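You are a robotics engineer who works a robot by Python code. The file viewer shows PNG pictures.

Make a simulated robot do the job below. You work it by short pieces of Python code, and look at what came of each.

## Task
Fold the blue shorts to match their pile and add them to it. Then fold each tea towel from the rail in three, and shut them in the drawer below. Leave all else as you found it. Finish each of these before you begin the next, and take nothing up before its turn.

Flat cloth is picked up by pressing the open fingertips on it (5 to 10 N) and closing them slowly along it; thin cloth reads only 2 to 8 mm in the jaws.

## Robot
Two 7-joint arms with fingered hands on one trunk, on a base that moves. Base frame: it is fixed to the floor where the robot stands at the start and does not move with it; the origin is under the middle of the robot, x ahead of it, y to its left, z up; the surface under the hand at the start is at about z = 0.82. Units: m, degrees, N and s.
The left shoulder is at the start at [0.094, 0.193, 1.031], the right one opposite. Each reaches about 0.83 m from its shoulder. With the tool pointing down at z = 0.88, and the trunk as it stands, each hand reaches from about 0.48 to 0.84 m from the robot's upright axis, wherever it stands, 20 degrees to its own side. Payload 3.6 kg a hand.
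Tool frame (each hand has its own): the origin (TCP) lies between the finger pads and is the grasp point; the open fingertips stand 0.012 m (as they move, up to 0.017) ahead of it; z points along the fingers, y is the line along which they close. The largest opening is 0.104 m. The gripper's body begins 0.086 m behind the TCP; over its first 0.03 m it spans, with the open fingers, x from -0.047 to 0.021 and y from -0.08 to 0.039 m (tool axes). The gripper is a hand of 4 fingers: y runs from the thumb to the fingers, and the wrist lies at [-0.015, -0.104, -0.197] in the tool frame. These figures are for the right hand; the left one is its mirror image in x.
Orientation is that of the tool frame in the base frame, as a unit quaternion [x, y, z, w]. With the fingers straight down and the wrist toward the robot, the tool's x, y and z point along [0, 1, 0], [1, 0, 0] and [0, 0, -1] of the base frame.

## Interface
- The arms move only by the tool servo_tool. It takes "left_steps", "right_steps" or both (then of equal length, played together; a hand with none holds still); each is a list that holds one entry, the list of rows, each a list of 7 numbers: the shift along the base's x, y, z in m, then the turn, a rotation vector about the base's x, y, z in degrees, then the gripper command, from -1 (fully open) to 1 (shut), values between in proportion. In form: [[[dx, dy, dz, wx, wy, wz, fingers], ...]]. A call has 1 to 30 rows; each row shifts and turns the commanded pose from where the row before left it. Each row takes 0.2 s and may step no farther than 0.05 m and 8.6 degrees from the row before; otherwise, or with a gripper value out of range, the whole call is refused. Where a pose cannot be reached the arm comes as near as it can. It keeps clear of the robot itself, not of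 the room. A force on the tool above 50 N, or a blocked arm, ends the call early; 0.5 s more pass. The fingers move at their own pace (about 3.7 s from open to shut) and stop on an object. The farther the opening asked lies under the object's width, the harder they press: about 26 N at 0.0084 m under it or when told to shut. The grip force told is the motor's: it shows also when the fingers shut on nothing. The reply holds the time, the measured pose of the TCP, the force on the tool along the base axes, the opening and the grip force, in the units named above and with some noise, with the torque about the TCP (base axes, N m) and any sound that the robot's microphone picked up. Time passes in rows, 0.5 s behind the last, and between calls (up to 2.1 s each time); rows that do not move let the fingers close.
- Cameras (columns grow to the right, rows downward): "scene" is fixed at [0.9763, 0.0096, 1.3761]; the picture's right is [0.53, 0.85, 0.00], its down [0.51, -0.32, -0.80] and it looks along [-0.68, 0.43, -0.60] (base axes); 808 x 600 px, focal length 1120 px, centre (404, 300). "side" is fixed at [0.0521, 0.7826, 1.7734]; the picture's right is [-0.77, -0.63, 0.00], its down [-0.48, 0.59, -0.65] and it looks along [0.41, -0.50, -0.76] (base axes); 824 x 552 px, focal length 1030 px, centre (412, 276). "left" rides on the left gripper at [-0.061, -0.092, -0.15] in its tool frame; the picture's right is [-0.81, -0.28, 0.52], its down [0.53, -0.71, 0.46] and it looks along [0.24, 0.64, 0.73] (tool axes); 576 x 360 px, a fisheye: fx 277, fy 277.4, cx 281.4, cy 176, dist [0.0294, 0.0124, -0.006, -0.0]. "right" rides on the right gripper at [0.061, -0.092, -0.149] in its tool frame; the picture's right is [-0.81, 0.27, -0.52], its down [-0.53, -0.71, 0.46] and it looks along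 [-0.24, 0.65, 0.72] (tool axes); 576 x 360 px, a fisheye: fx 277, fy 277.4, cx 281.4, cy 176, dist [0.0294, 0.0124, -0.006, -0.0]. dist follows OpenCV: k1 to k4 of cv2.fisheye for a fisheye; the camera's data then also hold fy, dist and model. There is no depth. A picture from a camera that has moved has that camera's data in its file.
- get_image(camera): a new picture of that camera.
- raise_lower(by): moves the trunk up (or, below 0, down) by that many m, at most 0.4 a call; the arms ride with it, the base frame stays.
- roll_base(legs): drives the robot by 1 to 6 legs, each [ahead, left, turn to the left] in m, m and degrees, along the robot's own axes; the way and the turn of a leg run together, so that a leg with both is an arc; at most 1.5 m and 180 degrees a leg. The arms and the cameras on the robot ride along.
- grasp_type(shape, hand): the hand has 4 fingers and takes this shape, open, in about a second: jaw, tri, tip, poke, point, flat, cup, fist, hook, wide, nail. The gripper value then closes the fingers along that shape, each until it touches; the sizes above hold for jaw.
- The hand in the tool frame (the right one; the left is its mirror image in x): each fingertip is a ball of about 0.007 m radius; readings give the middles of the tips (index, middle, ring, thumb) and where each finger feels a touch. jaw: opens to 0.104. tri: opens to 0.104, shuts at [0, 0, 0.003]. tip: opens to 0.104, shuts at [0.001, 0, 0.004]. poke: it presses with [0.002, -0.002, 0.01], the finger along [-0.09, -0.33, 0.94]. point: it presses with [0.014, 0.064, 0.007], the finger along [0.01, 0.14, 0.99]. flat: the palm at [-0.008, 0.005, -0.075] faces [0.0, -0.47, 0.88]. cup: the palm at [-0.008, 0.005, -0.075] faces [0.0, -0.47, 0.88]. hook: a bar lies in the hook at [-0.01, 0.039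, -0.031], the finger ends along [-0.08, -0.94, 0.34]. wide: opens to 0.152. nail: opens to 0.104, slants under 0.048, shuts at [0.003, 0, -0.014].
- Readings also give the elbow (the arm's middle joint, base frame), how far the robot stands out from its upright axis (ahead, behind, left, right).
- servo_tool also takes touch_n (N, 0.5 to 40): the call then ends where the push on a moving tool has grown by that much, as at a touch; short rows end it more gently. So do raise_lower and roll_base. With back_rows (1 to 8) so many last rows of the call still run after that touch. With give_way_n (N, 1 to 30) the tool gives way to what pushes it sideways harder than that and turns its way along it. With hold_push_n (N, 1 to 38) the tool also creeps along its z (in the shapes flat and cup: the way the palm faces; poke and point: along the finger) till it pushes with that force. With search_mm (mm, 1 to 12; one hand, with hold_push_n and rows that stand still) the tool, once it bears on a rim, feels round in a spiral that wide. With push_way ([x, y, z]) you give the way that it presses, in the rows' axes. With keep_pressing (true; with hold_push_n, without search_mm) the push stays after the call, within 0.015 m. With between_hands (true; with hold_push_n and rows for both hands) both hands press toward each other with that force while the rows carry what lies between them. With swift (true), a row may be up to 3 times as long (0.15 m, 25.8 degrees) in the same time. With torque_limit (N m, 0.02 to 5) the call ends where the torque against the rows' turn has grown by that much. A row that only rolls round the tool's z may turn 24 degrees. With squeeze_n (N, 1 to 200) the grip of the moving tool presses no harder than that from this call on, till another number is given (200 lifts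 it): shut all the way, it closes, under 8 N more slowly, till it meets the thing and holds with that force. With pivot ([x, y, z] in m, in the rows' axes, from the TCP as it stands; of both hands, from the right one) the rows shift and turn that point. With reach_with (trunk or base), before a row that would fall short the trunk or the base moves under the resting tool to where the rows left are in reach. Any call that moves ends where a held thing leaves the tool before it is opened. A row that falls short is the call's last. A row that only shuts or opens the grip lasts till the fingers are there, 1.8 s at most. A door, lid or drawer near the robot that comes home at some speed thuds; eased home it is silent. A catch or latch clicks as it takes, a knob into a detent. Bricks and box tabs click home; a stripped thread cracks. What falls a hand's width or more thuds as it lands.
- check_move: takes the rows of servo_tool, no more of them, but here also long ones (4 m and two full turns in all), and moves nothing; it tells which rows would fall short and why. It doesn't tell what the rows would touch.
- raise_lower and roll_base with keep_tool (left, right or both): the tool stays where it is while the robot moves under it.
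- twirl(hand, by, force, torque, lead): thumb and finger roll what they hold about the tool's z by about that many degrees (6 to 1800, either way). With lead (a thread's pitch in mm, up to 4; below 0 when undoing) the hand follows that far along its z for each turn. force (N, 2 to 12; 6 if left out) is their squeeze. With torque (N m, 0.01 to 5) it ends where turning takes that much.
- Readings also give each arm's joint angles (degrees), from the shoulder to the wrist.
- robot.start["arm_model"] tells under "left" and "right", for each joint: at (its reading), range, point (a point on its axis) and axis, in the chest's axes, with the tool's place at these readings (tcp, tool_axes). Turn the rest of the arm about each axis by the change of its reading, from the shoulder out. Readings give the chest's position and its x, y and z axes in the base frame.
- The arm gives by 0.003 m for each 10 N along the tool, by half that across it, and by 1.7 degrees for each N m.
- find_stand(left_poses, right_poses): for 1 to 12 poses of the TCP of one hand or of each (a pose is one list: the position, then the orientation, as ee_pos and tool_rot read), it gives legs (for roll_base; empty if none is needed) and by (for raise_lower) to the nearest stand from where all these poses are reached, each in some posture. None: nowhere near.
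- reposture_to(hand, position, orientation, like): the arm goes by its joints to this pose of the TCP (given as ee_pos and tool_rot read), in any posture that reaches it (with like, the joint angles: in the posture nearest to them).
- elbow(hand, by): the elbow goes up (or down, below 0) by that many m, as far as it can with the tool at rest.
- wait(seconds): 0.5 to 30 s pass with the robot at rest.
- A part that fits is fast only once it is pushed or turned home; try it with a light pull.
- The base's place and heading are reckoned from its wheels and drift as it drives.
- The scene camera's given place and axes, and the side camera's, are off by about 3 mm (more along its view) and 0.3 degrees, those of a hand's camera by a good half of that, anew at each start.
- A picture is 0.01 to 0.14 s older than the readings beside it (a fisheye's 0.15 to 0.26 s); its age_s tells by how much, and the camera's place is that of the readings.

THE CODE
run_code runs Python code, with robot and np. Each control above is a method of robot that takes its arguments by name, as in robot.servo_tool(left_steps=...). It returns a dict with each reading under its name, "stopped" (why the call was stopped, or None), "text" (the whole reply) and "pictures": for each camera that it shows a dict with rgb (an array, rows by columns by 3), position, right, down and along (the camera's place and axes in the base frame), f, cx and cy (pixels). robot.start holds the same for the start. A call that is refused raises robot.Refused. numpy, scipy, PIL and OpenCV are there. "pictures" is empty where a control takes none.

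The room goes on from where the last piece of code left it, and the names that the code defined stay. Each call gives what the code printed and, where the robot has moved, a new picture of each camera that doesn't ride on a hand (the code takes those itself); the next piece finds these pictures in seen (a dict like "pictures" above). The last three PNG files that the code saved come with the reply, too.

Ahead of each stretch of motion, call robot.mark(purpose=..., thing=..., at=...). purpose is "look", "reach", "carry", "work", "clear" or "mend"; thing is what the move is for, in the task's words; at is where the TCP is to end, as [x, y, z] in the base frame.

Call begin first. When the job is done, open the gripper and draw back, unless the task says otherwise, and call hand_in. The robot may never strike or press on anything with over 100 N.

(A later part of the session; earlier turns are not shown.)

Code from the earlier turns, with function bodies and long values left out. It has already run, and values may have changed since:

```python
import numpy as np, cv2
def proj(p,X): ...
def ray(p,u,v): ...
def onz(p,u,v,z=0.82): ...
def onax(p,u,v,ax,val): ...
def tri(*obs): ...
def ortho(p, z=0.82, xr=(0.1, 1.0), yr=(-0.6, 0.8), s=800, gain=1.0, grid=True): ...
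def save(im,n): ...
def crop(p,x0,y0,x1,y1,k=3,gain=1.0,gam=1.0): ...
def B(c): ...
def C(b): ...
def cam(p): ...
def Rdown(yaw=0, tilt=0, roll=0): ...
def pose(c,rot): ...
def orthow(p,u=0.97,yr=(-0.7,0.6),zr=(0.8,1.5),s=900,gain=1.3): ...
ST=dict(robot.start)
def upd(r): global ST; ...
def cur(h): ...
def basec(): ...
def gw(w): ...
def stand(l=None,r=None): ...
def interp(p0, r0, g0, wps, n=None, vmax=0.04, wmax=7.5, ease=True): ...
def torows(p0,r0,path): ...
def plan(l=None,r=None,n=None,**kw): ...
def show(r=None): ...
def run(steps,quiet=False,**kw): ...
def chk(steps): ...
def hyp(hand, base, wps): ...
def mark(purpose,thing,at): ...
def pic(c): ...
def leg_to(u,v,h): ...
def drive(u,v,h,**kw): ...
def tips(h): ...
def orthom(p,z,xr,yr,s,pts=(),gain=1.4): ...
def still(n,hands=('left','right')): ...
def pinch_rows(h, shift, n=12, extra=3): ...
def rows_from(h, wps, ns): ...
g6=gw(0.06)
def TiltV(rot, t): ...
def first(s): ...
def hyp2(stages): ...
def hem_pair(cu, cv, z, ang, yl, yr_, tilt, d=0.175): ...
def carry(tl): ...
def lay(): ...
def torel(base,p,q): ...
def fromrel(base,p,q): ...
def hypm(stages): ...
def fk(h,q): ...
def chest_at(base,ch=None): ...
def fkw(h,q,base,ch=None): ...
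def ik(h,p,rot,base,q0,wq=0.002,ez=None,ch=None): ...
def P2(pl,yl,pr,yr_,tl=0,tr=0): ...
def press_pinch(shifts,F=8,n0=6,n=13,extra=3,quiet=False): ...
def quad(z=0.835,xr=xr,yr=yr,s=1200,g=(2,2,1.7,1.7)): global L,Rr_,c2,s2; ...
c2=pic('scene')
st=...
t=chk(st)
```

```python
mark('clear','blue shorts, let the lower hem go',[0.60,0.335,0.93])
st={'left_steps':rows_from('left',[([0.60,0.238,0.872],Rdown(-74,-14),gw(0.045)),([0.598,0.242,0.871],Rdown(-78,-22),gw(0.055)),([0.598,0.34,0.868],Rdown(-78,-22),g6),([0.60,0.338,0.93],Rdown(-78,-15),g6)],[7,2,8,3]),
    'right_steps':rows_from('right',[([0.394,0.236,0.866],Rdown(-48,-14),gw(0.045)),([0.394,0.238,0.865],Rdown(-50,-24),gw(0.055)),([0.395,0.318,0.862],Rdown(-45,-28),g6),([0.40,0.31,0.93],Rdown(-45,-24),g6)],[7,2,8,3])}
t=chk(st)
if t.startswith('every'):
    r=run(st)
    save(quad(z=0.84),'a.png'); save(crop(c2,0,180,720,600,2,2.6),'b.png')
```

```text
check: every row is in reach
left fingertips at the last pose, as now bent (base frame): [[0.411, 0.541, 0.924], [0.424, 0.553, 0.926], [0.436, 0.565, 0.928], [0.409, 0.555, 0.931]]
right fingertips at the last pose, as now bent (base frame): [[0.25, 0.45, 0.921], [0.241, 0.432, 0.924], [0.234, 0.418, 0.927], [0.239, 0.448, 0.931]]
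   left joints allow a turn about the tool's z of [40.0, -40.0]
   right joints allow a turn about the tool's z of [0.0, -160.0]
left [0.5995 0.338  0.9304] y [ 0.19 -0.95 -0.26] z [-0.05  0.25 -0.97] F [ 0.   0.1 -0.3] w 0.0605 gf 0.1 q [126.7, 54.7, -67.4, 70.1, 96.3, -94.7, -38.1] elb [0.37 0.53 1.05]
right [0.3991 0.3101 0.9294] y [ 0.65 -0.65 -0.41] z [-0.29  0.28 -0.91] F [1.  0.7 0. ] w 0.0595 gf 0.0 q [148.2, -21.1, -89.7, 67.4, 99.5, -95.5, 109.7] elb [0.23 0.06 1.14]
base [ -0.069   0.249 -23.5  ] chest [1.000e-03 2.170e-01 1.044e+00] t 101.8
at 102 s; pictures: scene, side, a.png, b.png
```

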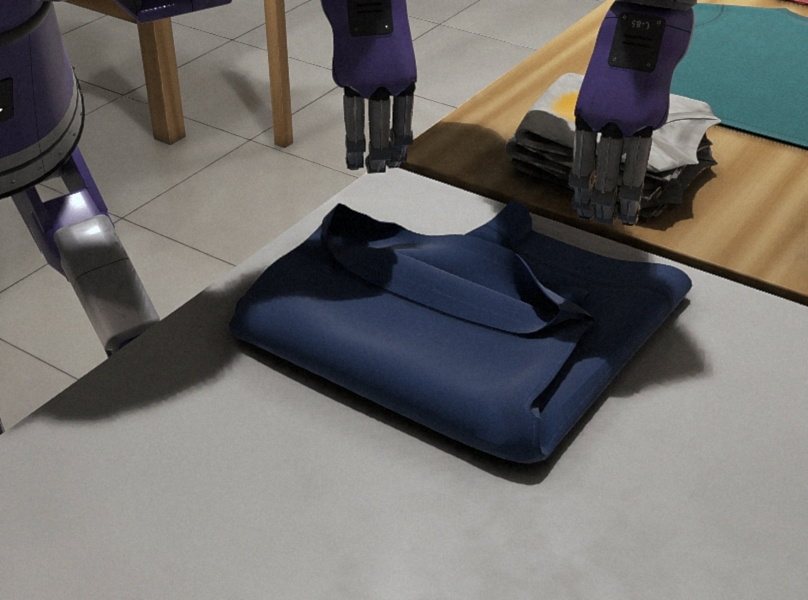

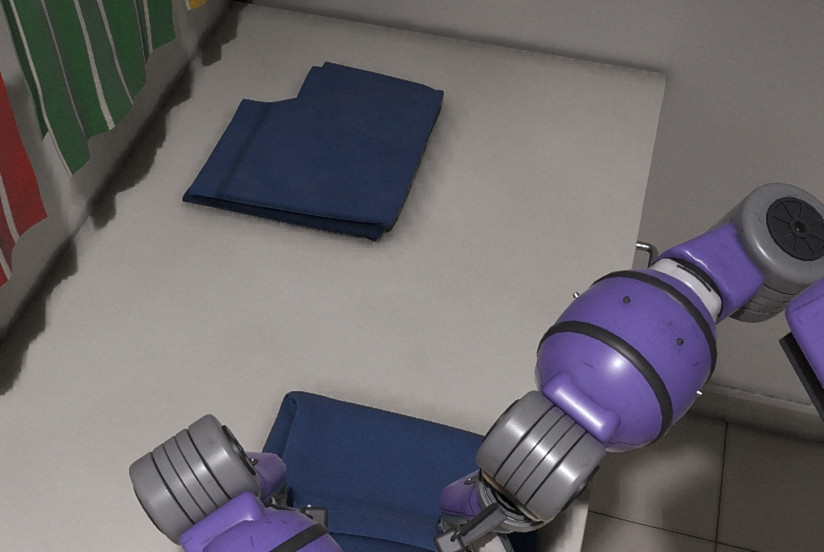

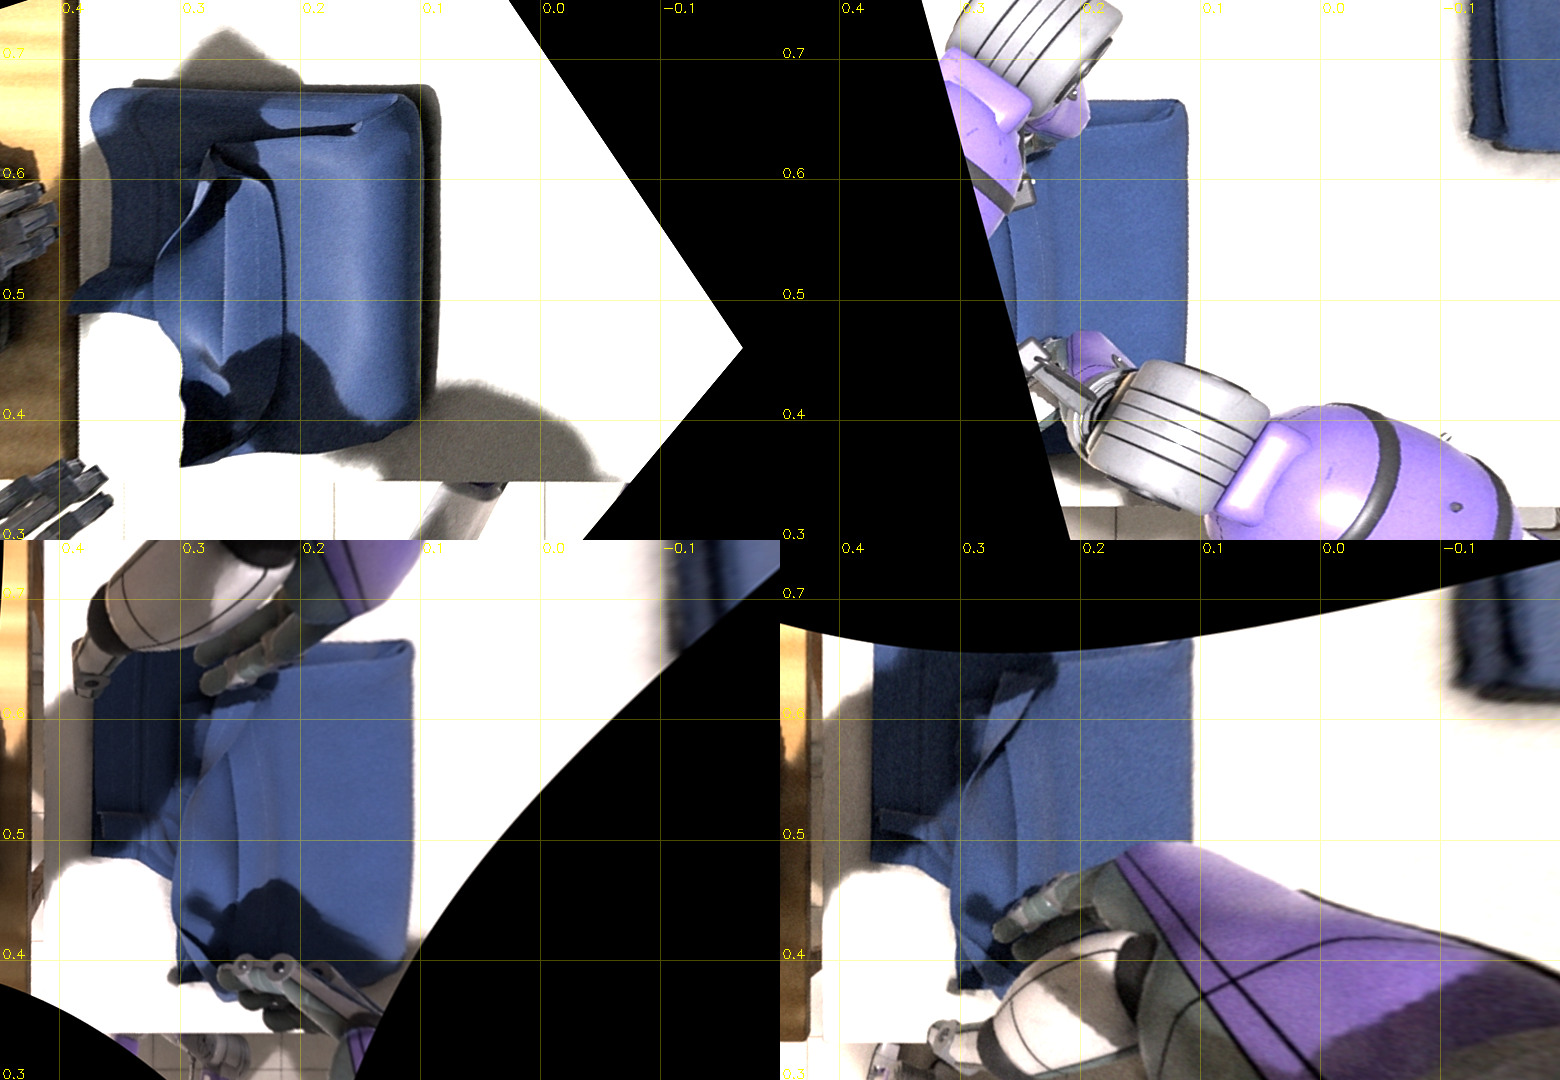

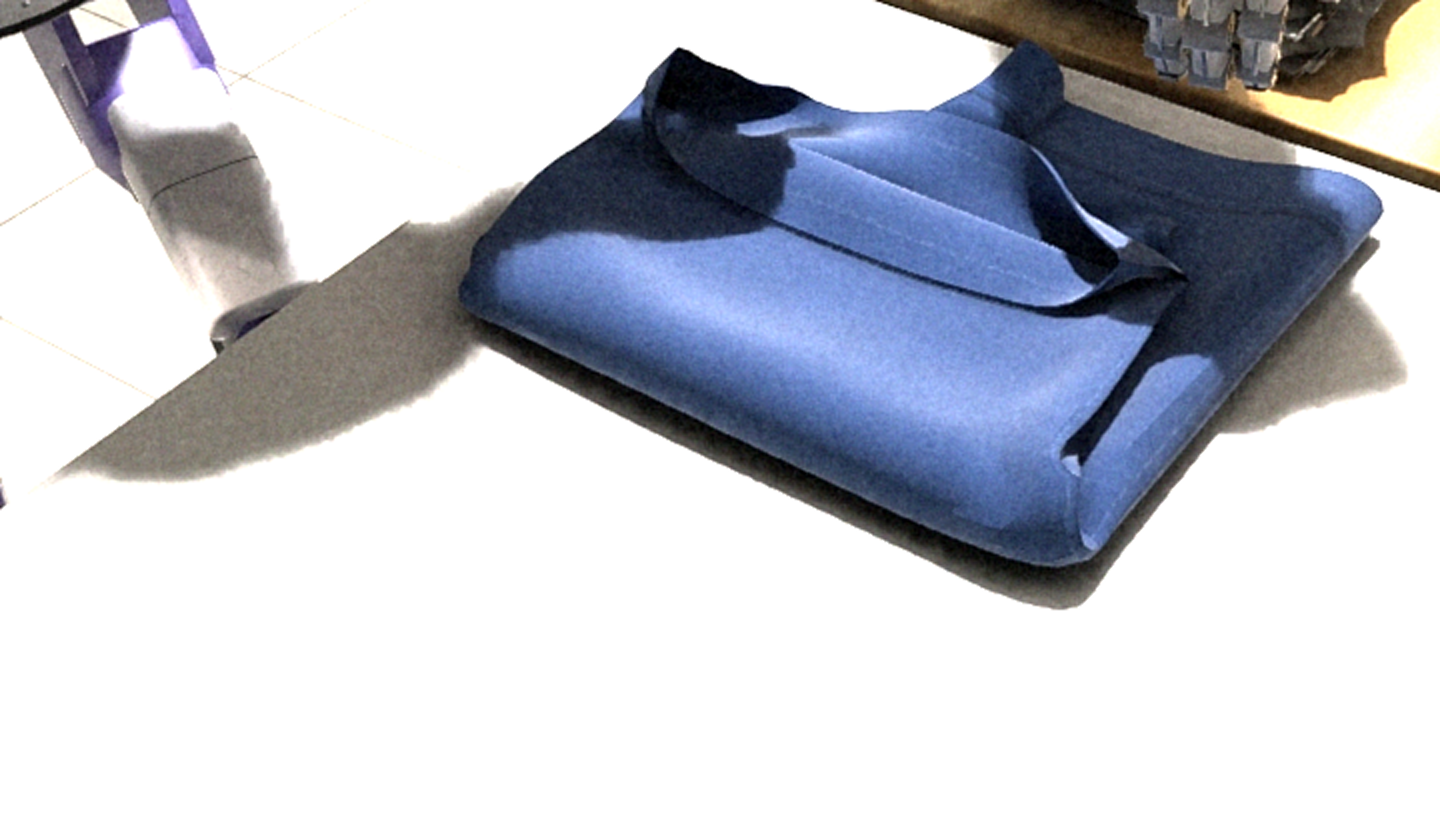

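```python
mark('mend','blue shorts, roll out the cuffed hem',[0.525,0.345,0.864])
st=plan(l=[([0.535,0.24,0.905],Rdown(-84,-22),g6),([0.522,0.222,0.8625],Rdown(-85,-22),g6)],vmax=0.03)
t=chk(st)
print(hyp('left',basec(),[([0.522,0.222,0.8625],Rdown(-85,-22)),([0.525,0.35,0.863],Rdown(-85,-22)),([0.55,0.34,0.92],Rdown(-85,-15))]))
if t.startswith('every'):
    r=run(st,quiet=True)
    st=plan(l=[([0.523,0.29,0.8625],Rdown(-85,-22),g6),([0.525,0.35,0.864],Rdown(-85,-22),g6),([0.55,0.345,0.92],Rdown(-85,-15),g6)],vmax=0.018)
    t=chk(st)
    if t.startswith('every'): r=run(st)
    save(quad(z=0.84),'a.png'); save(crop(c2,0,180,720,600,2,2.6),'b.png')
```

```text
check: every row is in reach
left fingertips at the last pose, as now bent (base frame): [[0.397, 0.385, 0.844], [0.413, 0.394, 0.845], [0.428, 0.4, 0.848], [0.369, 0.447, 0.874]]
every row is in reach
left fingertips at the last pose, as now bent (base frame): [[0.375, 0.503, 0.906], [0.391, 0.511, 0.907], [0.406, 0.517, 0.909], [0.346, 0.567, 0.927]]
check: every row is in reach
left fingertips at the last pose, as now bent (base frame): [[0.373, 0.507, 0.906], [0.389, 0.515, 0.907], [0.404, 0.521, 0.91], [0.344, 0.572, 0.927]]
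   left joints allow a turn about the tool's z of [60.0, -40.0]
left [0.5495 0.3451 0.9204] y [ 0.08 -0.96 -0.26] z [-0.02  0.26 -0.97] F [ 0.   0.3 -0.5] w 0.0614 gf 0.0 q [114.5, 60.3, -52.9, 85.5, 95.8, -98.9, -36.6] elb [0.35 0.56 1.02]
right [0.3992 0.3108 0.9296] y [ 0.65 -0.64 -0.4 ] z [-0.29  0.28 -0.91] F [0.3 0.7 0.3] w 0.0595 gf 0.1 q [148.1, -21.3, -89.8, 67.2, 99.5, -95.4, 109.6] elb [0.23 0.06 1.14]
base [ -0.069   0.249 -23.5  ] chest [1.000e-03 2.180e-01 1.045e+00] t 108.2
at 108 s; pictures: scene, side, a.png, b.png
```

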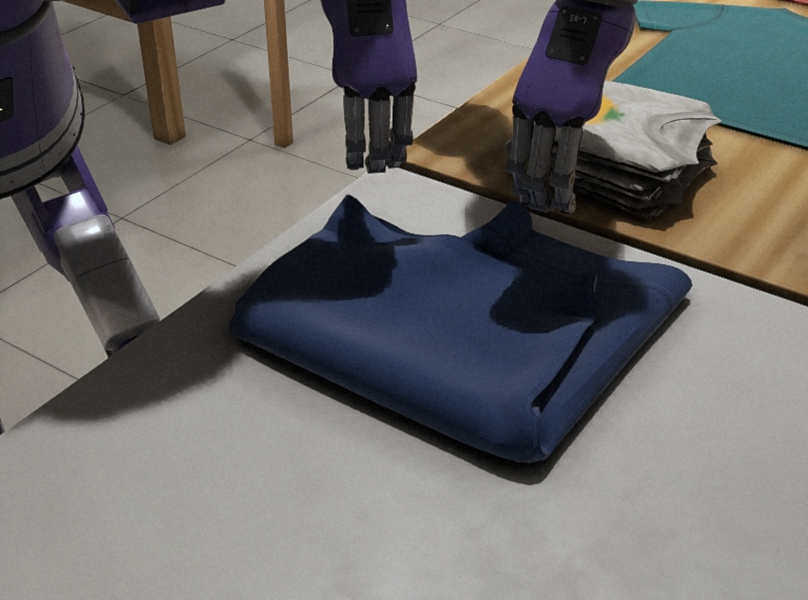

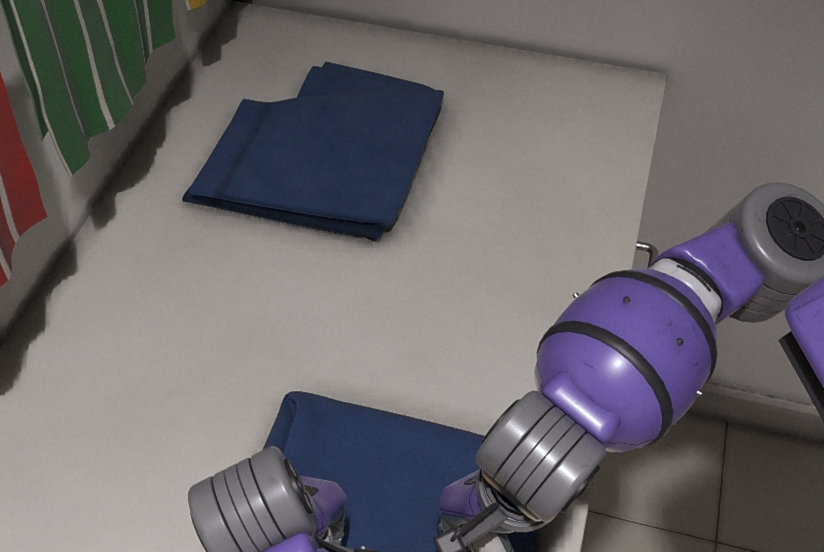

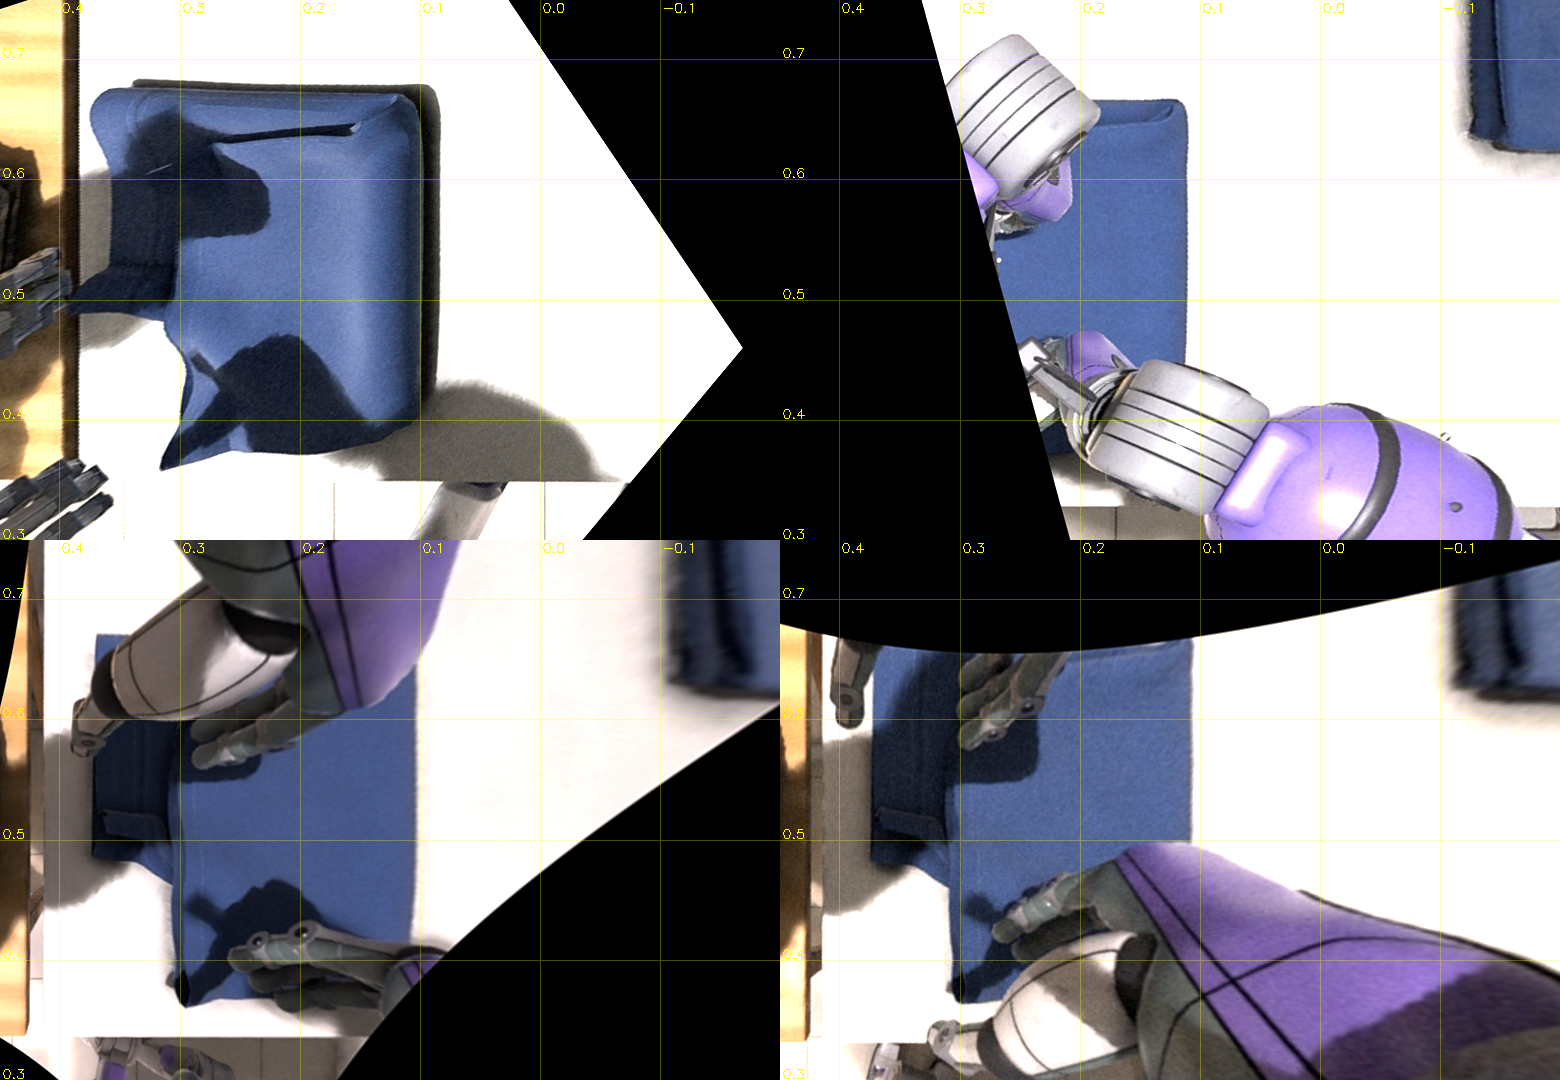

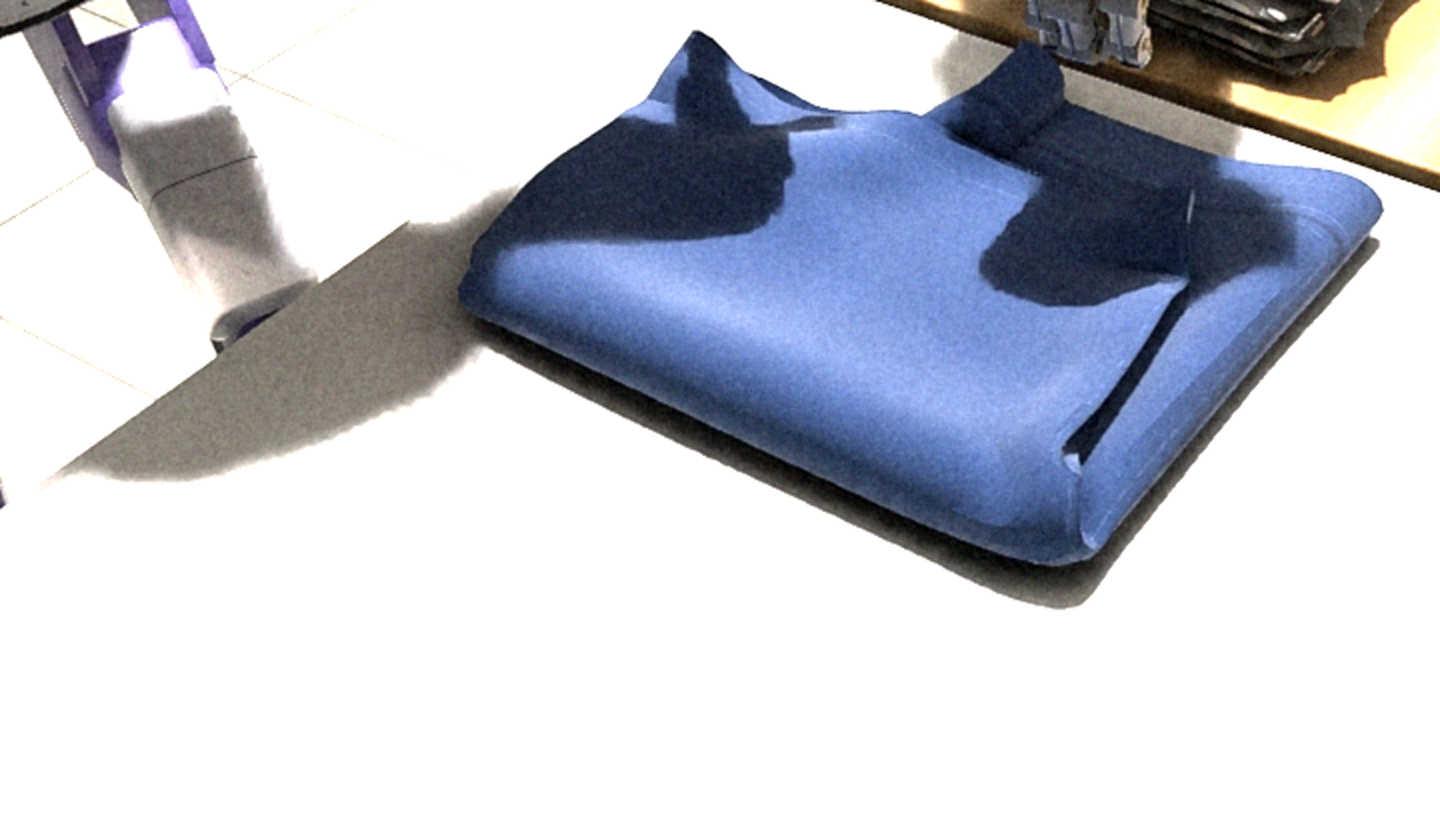

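```python
g7=gw(0.07)
nxt=[(np.array([0.618,0.128,0.84]),Rdown(-85,-10),np.array([0.438,0.128,0.84]),Rdown(-72,-10)),
     (np.array([0.615,0.157,0.836]),Rdown(-85,-24),np.array([0.429,0.157,0.836]),Rdown(-72,-24)),
     (np.array([0.615,0.17,0.90]),Rdown(-85,-15),np.array([0.429,0.17,0.90]),Rdown(-70,-15)),
     hem_pair(0.525,0.19,1.0,-87,-80,-60,0,0.186),hem_pair(0.53,0.15,1.11,-65,-62,-40,20,0.186),hem_pair(0.53,0.0,1.13,-20,-30,0,35,0.186)]
print(hyp2([(basec(),nxt)]))
mark('reach','folded shorts, the fold',[0.618,0.128,0.842])
st=plan(l=[([0.60,0.19,0.925],Rdown(-85,-12),g7),([0.618,0.128,0.88],Rdown(-85,-10),g7)],
        r=[([0.43,0.185,0.925],Rdown(-65,-14),g7),([0.438,0.128,0.88],Rdown(-72,-10),g7)],vmax=0.035)
t=chk(st)
if t.startswith('every'):
    r=run(st)
    L,Rr_=pic('left'),pic('right')
    pts=np.vstack([tips('left'),tips('right')])
    a=orthom(L,0.842,(0.3,0.72),(0.0,0.3),1800,pts); b=orthom(Rr_,0.842,(0.3,0.72),(0.0,0.3),1800,pts)
    save(np.hstack([a,b]),'a.png')
```

```text
every row is in reach
check: every row is in reach
left fingertips at the last pose, as now bent (base frame): [[0.525, 0.335, 0.868], [0.54, 0.343, 0.869], [0.555, 0.351, 0.872], [0.494, 0.402, 0.883]]
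right fingertips at the last pose, as now bent (base frame): [[0.376, 0.272, 0.87], [0.364, 0.261, 0.87], [0.352, 0.249, 0.874], [0.323, 0.323, 0.884]]
   left joints allow a turn about the tool's z of [10.0, -20.0]
   right joints allow a turn about the tool's z of [50.0, -210.0]
left [0.6182 0.1282 0.8794] y [ 0.09 -0.98 -0.17] z [-0.02  0.17 -0.98] F [0.1 0.2 0.1] w 0.0715 gf 0.1 q [120.7, 24.0, -59.8, 48.4, 84.6, -86.5, -40.0] elb [0.4  0.37 1.02]
right [0.4382 0.1279 0.8804] y [ 0.3  -0.94 -0.18] z [-0.05  0.17 -0.98] F [0.4 0.2 0.1] w 0.0696 gf 0.1 q [141.8, -2.4, -97.4, 82.1, 86.4, -102.2, 130.6] elb [ 0.23 -0.05  1.11]
base [ -0.069   0.249 -23.5  ] chest [1.000e-03 2.180e-01 1.045e+00] t 110.7
at 111 s; pictures: scene, side, a.png
```

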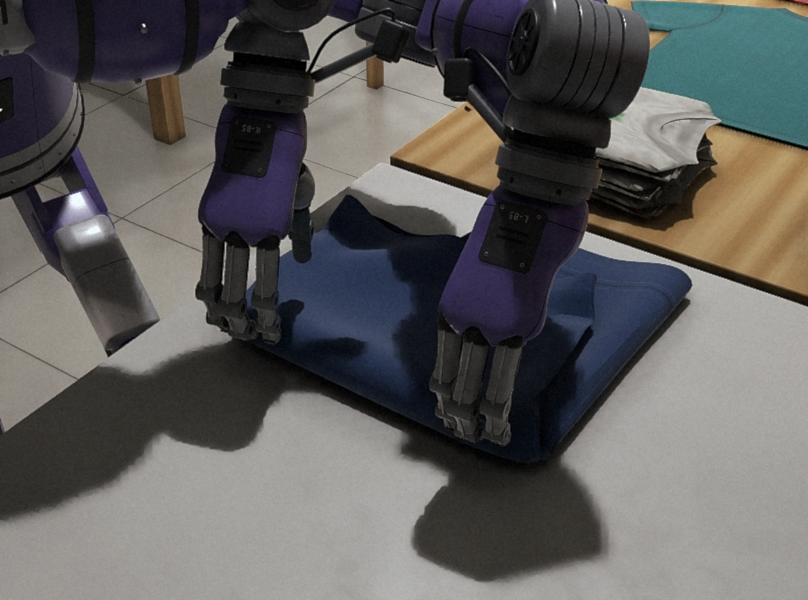

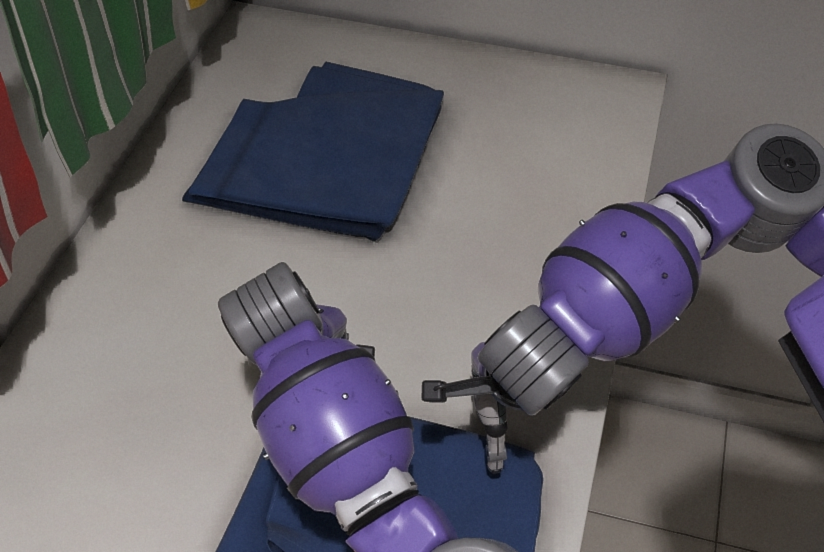

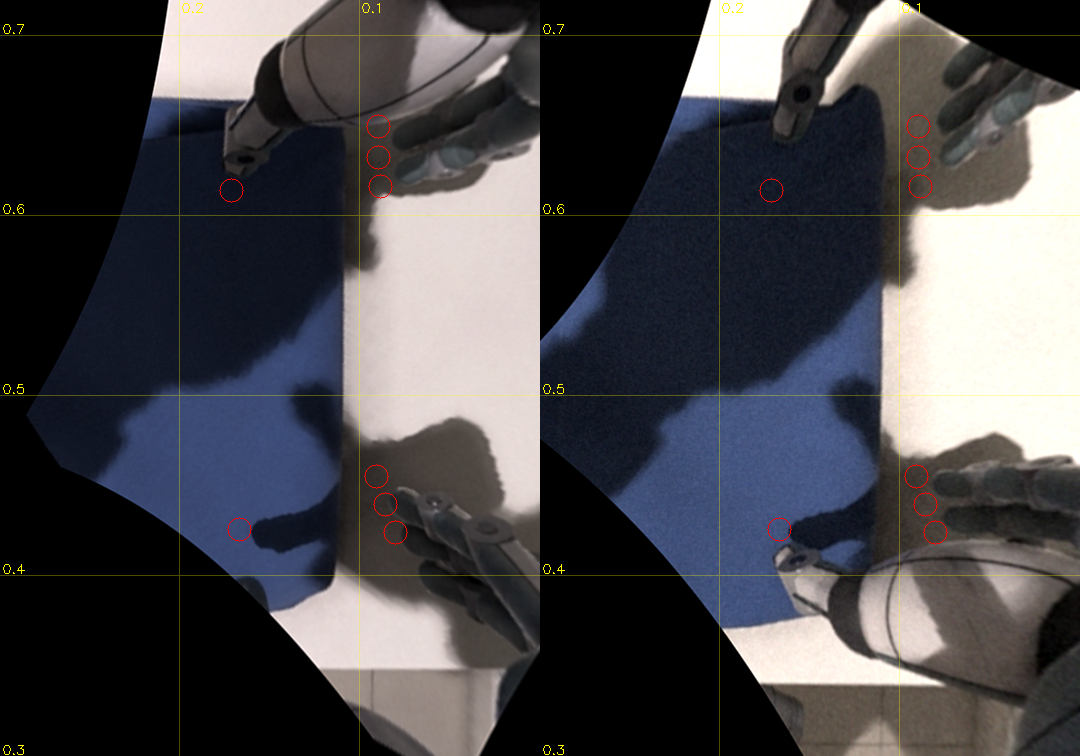

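```python
mark('work','folded shorts, grasp the fold',[0.615,0.152,0.836])
st=plan(l=[([0.618,0.127,0.845],Rdown(-85,-10),g7)],r=[([0.438,0.129,0.845],Rdown(-72,-10),g7)],n=4)
r=run(st,quiet=True)
r=run(still(5),hold_push_n=7)
pl,_=cur('left'); pr,_=cur('right')
st={'left_steps':rows_from('left',[(pl+[-0.002,0.024,-0.003],Rdown(-85,-20),1.0),(pl+[-0.002,0.024,-0.003],Rdown(-85,-20),1.0)],[15,3]),
    'right_steps':rows_from('right',[(pr+[-0.007,0.024,-0.003],Rdown(-72,-20),1.0),(pr+[-0.007,0.024,-0.003],Rdown(-72,-20),1.0)],[15,3])}
r=run(st,hold_push_n=7)
print(ST['left_fingertips'],ST['right_fingertips'])
L,Rr_=pic('left'),pic('right'); c2=pic('scene')
save(np.vstack([crop(L,0,0,576,360,2,1.8),crop(Rr_,0,0,576,360,2,1.8)]),'a.png'); save(crop(c2,100,180,720,520,2,2.6),'b.png')
```

```text
left_mean force [-0.47, -0.34, 3.5]
   left_touch [[-0.0103, 0.0449, 0.0113], [0.0071, 0.0422, 0.0123], None, None]
   right_mean force [0.66, 0.3, 3.83]
   right_touch [[0.0109, 0.0449, 0.0114], [-0.0085, 0.0414, 0.0126], None, None]
   left joints allow a turn about the tool's z of [10.0, -20.0]
   right joints allow a turn about the tool's z of [50.0, -210.0]
left [0.6177 0.1284 0.8391] y [ 0.08 -0.98 -0.16] z [-0.01  0.16 -0.99] F [-1.7 -0.2  5.5] w 0.0701 gf 0.0 q [116.1, 25.1, -60.4, 50.3, 84.4, -82.0, -41.0] elb [0.4  0.37 1.  ]
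right [0.4374 0.1303 0.8385] y [ 0.31 -0.94 -0.17] z [-0.05  0.16 -0.99] F [ 1.  -0.2  6.8] w 0.0691 gf 0.0 q [134.9, -2.7, -97.3, 83.2, 79.4, -102.1, 132.5] elb [ 0.24 -0.05  1.08]
base [ -0.069   0.249 -23.5  ] chest [-0.     0.218  1.046] t 113.5
   left_mean force [0.39, -1.91, 6.4]
   left_touch [[-0.0106, 0.011, 0.0119], None, None, None]
   right_mean force [1.89, -0.26, 6.56]
   right_touch [[0.0063, 0.0139, 0.012], None, None, None]
   left joints allow a turn about the tool's z of [10.0, -10.0]
   right joints allow a turn about the tool's z of [0.0, -210.0]
left [0.6148 0.1513 0.8359] y [ 0.08 -0.93 -0.35] z [-0.03  0.35 -0.94] F [-3.4 -0.6  6.1] w 0.0082 gf 25.8 q [119.1, 22.3, -64.7, 46.1, 80.3, -88.7, -40.5] elb [0.4  0.36 1.01]
right [0.4309 0.1549 0.8362] y [ 0.29 -0.89 -0.35] z [-0.11  0.33 -0.94] F [4.3 0.4 6.8] w 0.0074 gf 26.2 q [131.7, -1.0, -92.5, 82.1, 83.4, -99.3, 130.6] elb [ 0.24 -0.06  1.06]
base [ -0.069   0.249 -23.5  ] chest [0.    0.218 1.046] t 117.6
[[-0.0066, 0.0111, 0.0027], [0.0113, 0.0101, 0.0032], [0.0282, 0.007, 0.0014], [-0.0003, -0.0077, 0.0009]] [[0.0027, 0.0117, 0.0041], [-0.0104, 0.0103, 0.0031], [-0.0281, 0.0045, -0.0009], [0.0039, -0.0065, 0.001]]
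at 118 s; pictures: scene, side, a.png, b.png
```

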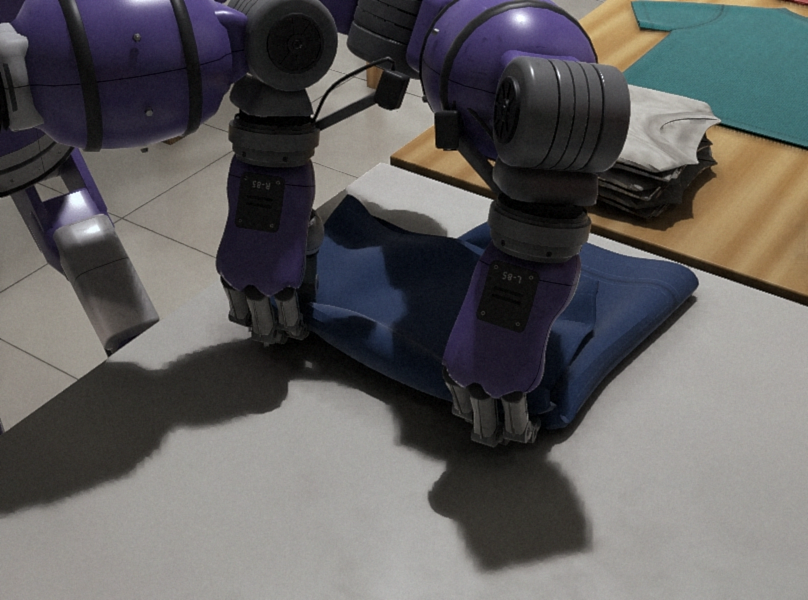

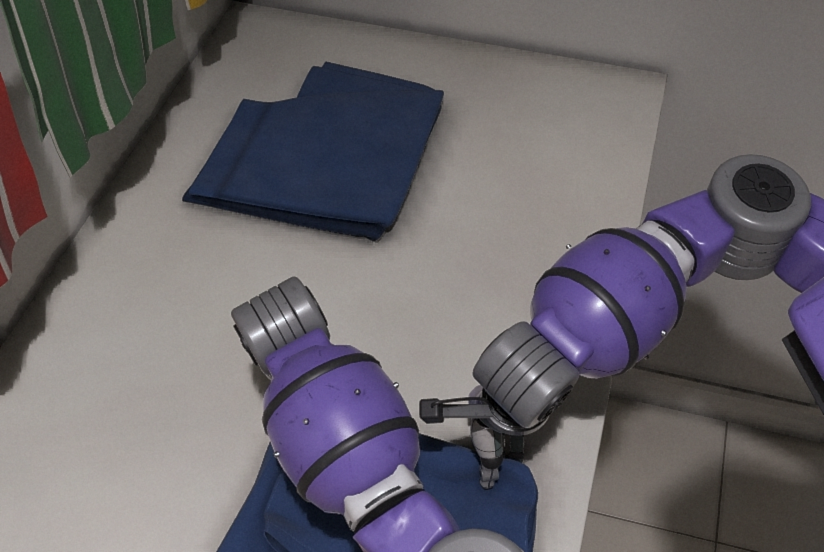

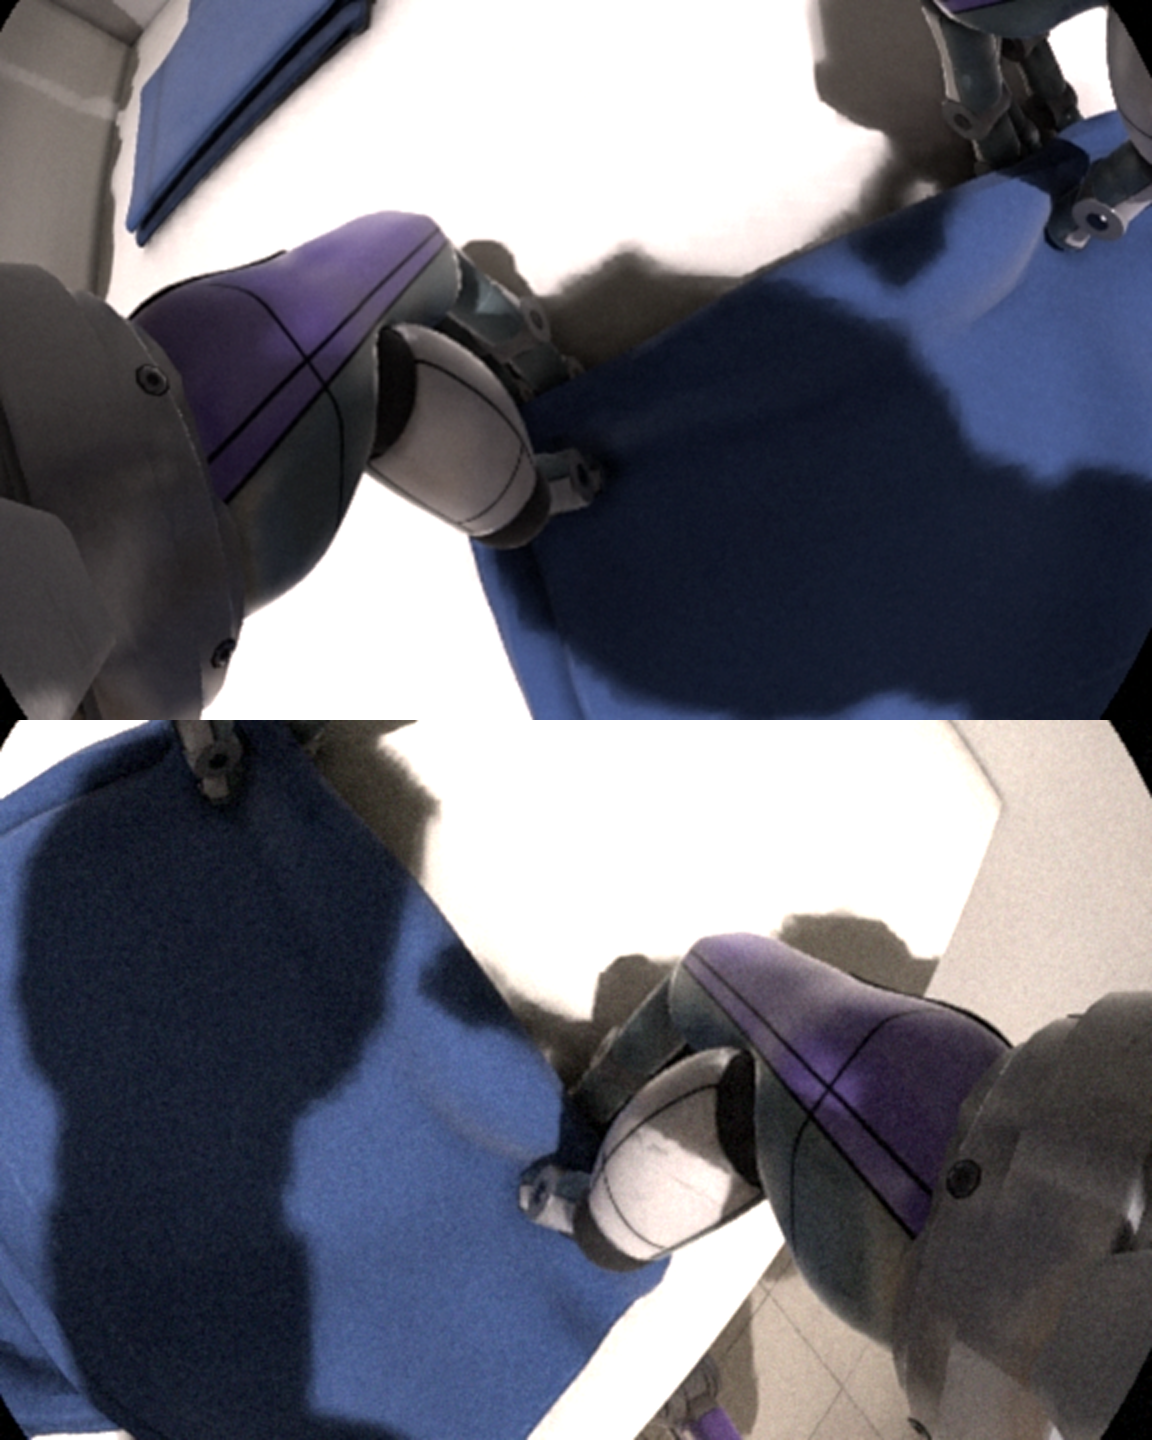

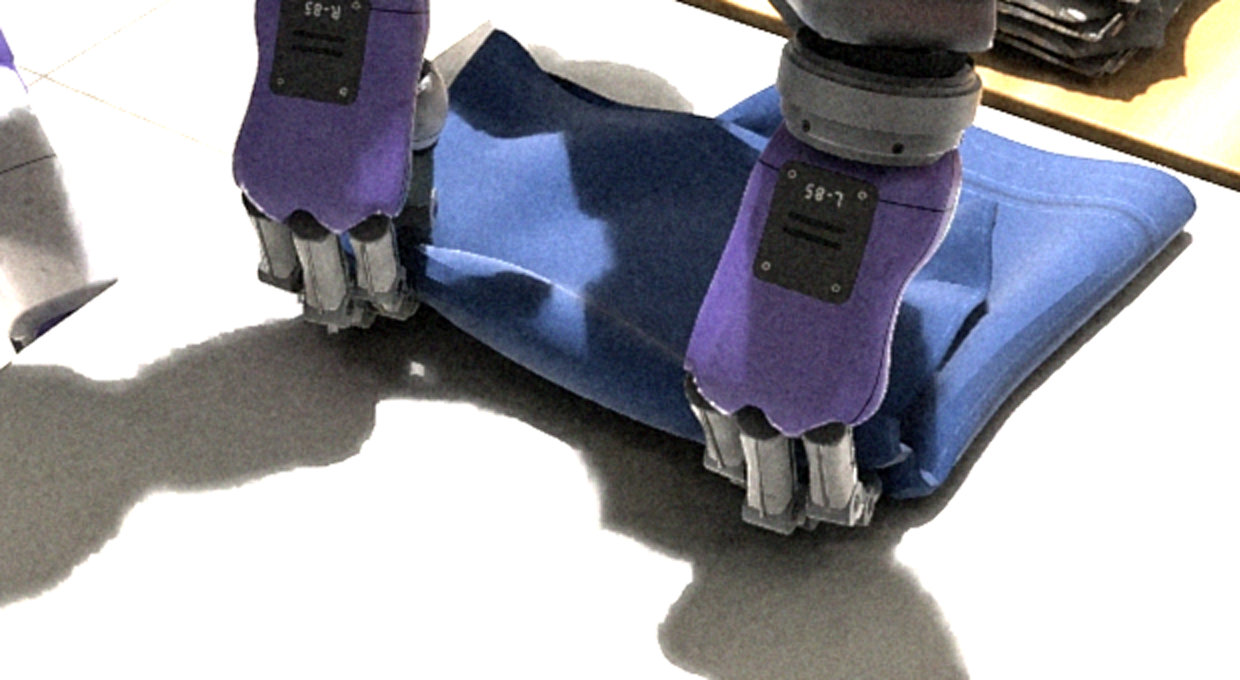

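```python
mark('carry','folded shorts, to their pile',[0.615,0.19,0.97])
st=plan(l=[([0.615,0.156,0.88],Rdown(-85,-16),1),([0.615,0.185,0.97],Rdown(-82,-4),1)],
        r=[([0.431,0.158,0.88],Rdown(-71,-16),1),([0.431,0.183,0.97],Rdown(-64,-6),1)],vmax=0.018)
t=chk(st)
if t.startswith('every'):
    r=run(st)
    L,Rr_=pic('left'),pic('right'); c2=pic('scene')
    save(np.vstack([crop(L,0,0,576,360,2,1.8),crop(Rr_,0,0,576,360,2,1.8)]),'a.png'); save(crop(c2,100,80,720,480,2,2.6),'b.png')
```

```text
check: every row is in reach
left fingertips at the last pose, as now bent (base frame): [[0.487, 0.409, 0.961], [0.502, 0.418, 0.962], [0.515, 0.43, 0.965], [0.48, 0.426, 0.966]]
right fingertips at the last pose, as now bent (base frame): [[0.329, 0.338, 0.961], [0.319, 0.329, 0.962], [0.305, 0.318, 0.966], [0.316, 0.35, 0.966]]
   left joints allow a turn about the tool's z of [20.0, -30.0]
   right joints allow a turn about the tool's z of [30.0, -190.0]
left [0.6161 0.1864 0.9656] y [ 0.14 -0.99 -0.07] z [-0.01  0.07 -1.  ] F [-1.7  0.2 -1. ] w 0.0043 gf 25.9 q [124.1, 33.7, -52.4, 57.0, 88.0, -92.9, -36.1] elb [0.4  0.42 1.04]
right [0.4305 0.1834 0.9661] y [ 0.43 -0.89 -0.11] z [-0.05  0.1  -0.99] F [ 1.9  0.4 -1.2] w 0.0026 gf 26.3 q [149.8, -10.9, -90.0, 75.1, 88.1, -109.6, 122.4] elb [0.23 0.01 1.15]
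base [ -0.069   0.249 -23.5  ] chest [1.000e-03 2.180e-01 1.045e+00] t 121.0
at 122 s; pictures: scene, side, a.png, b.png
```

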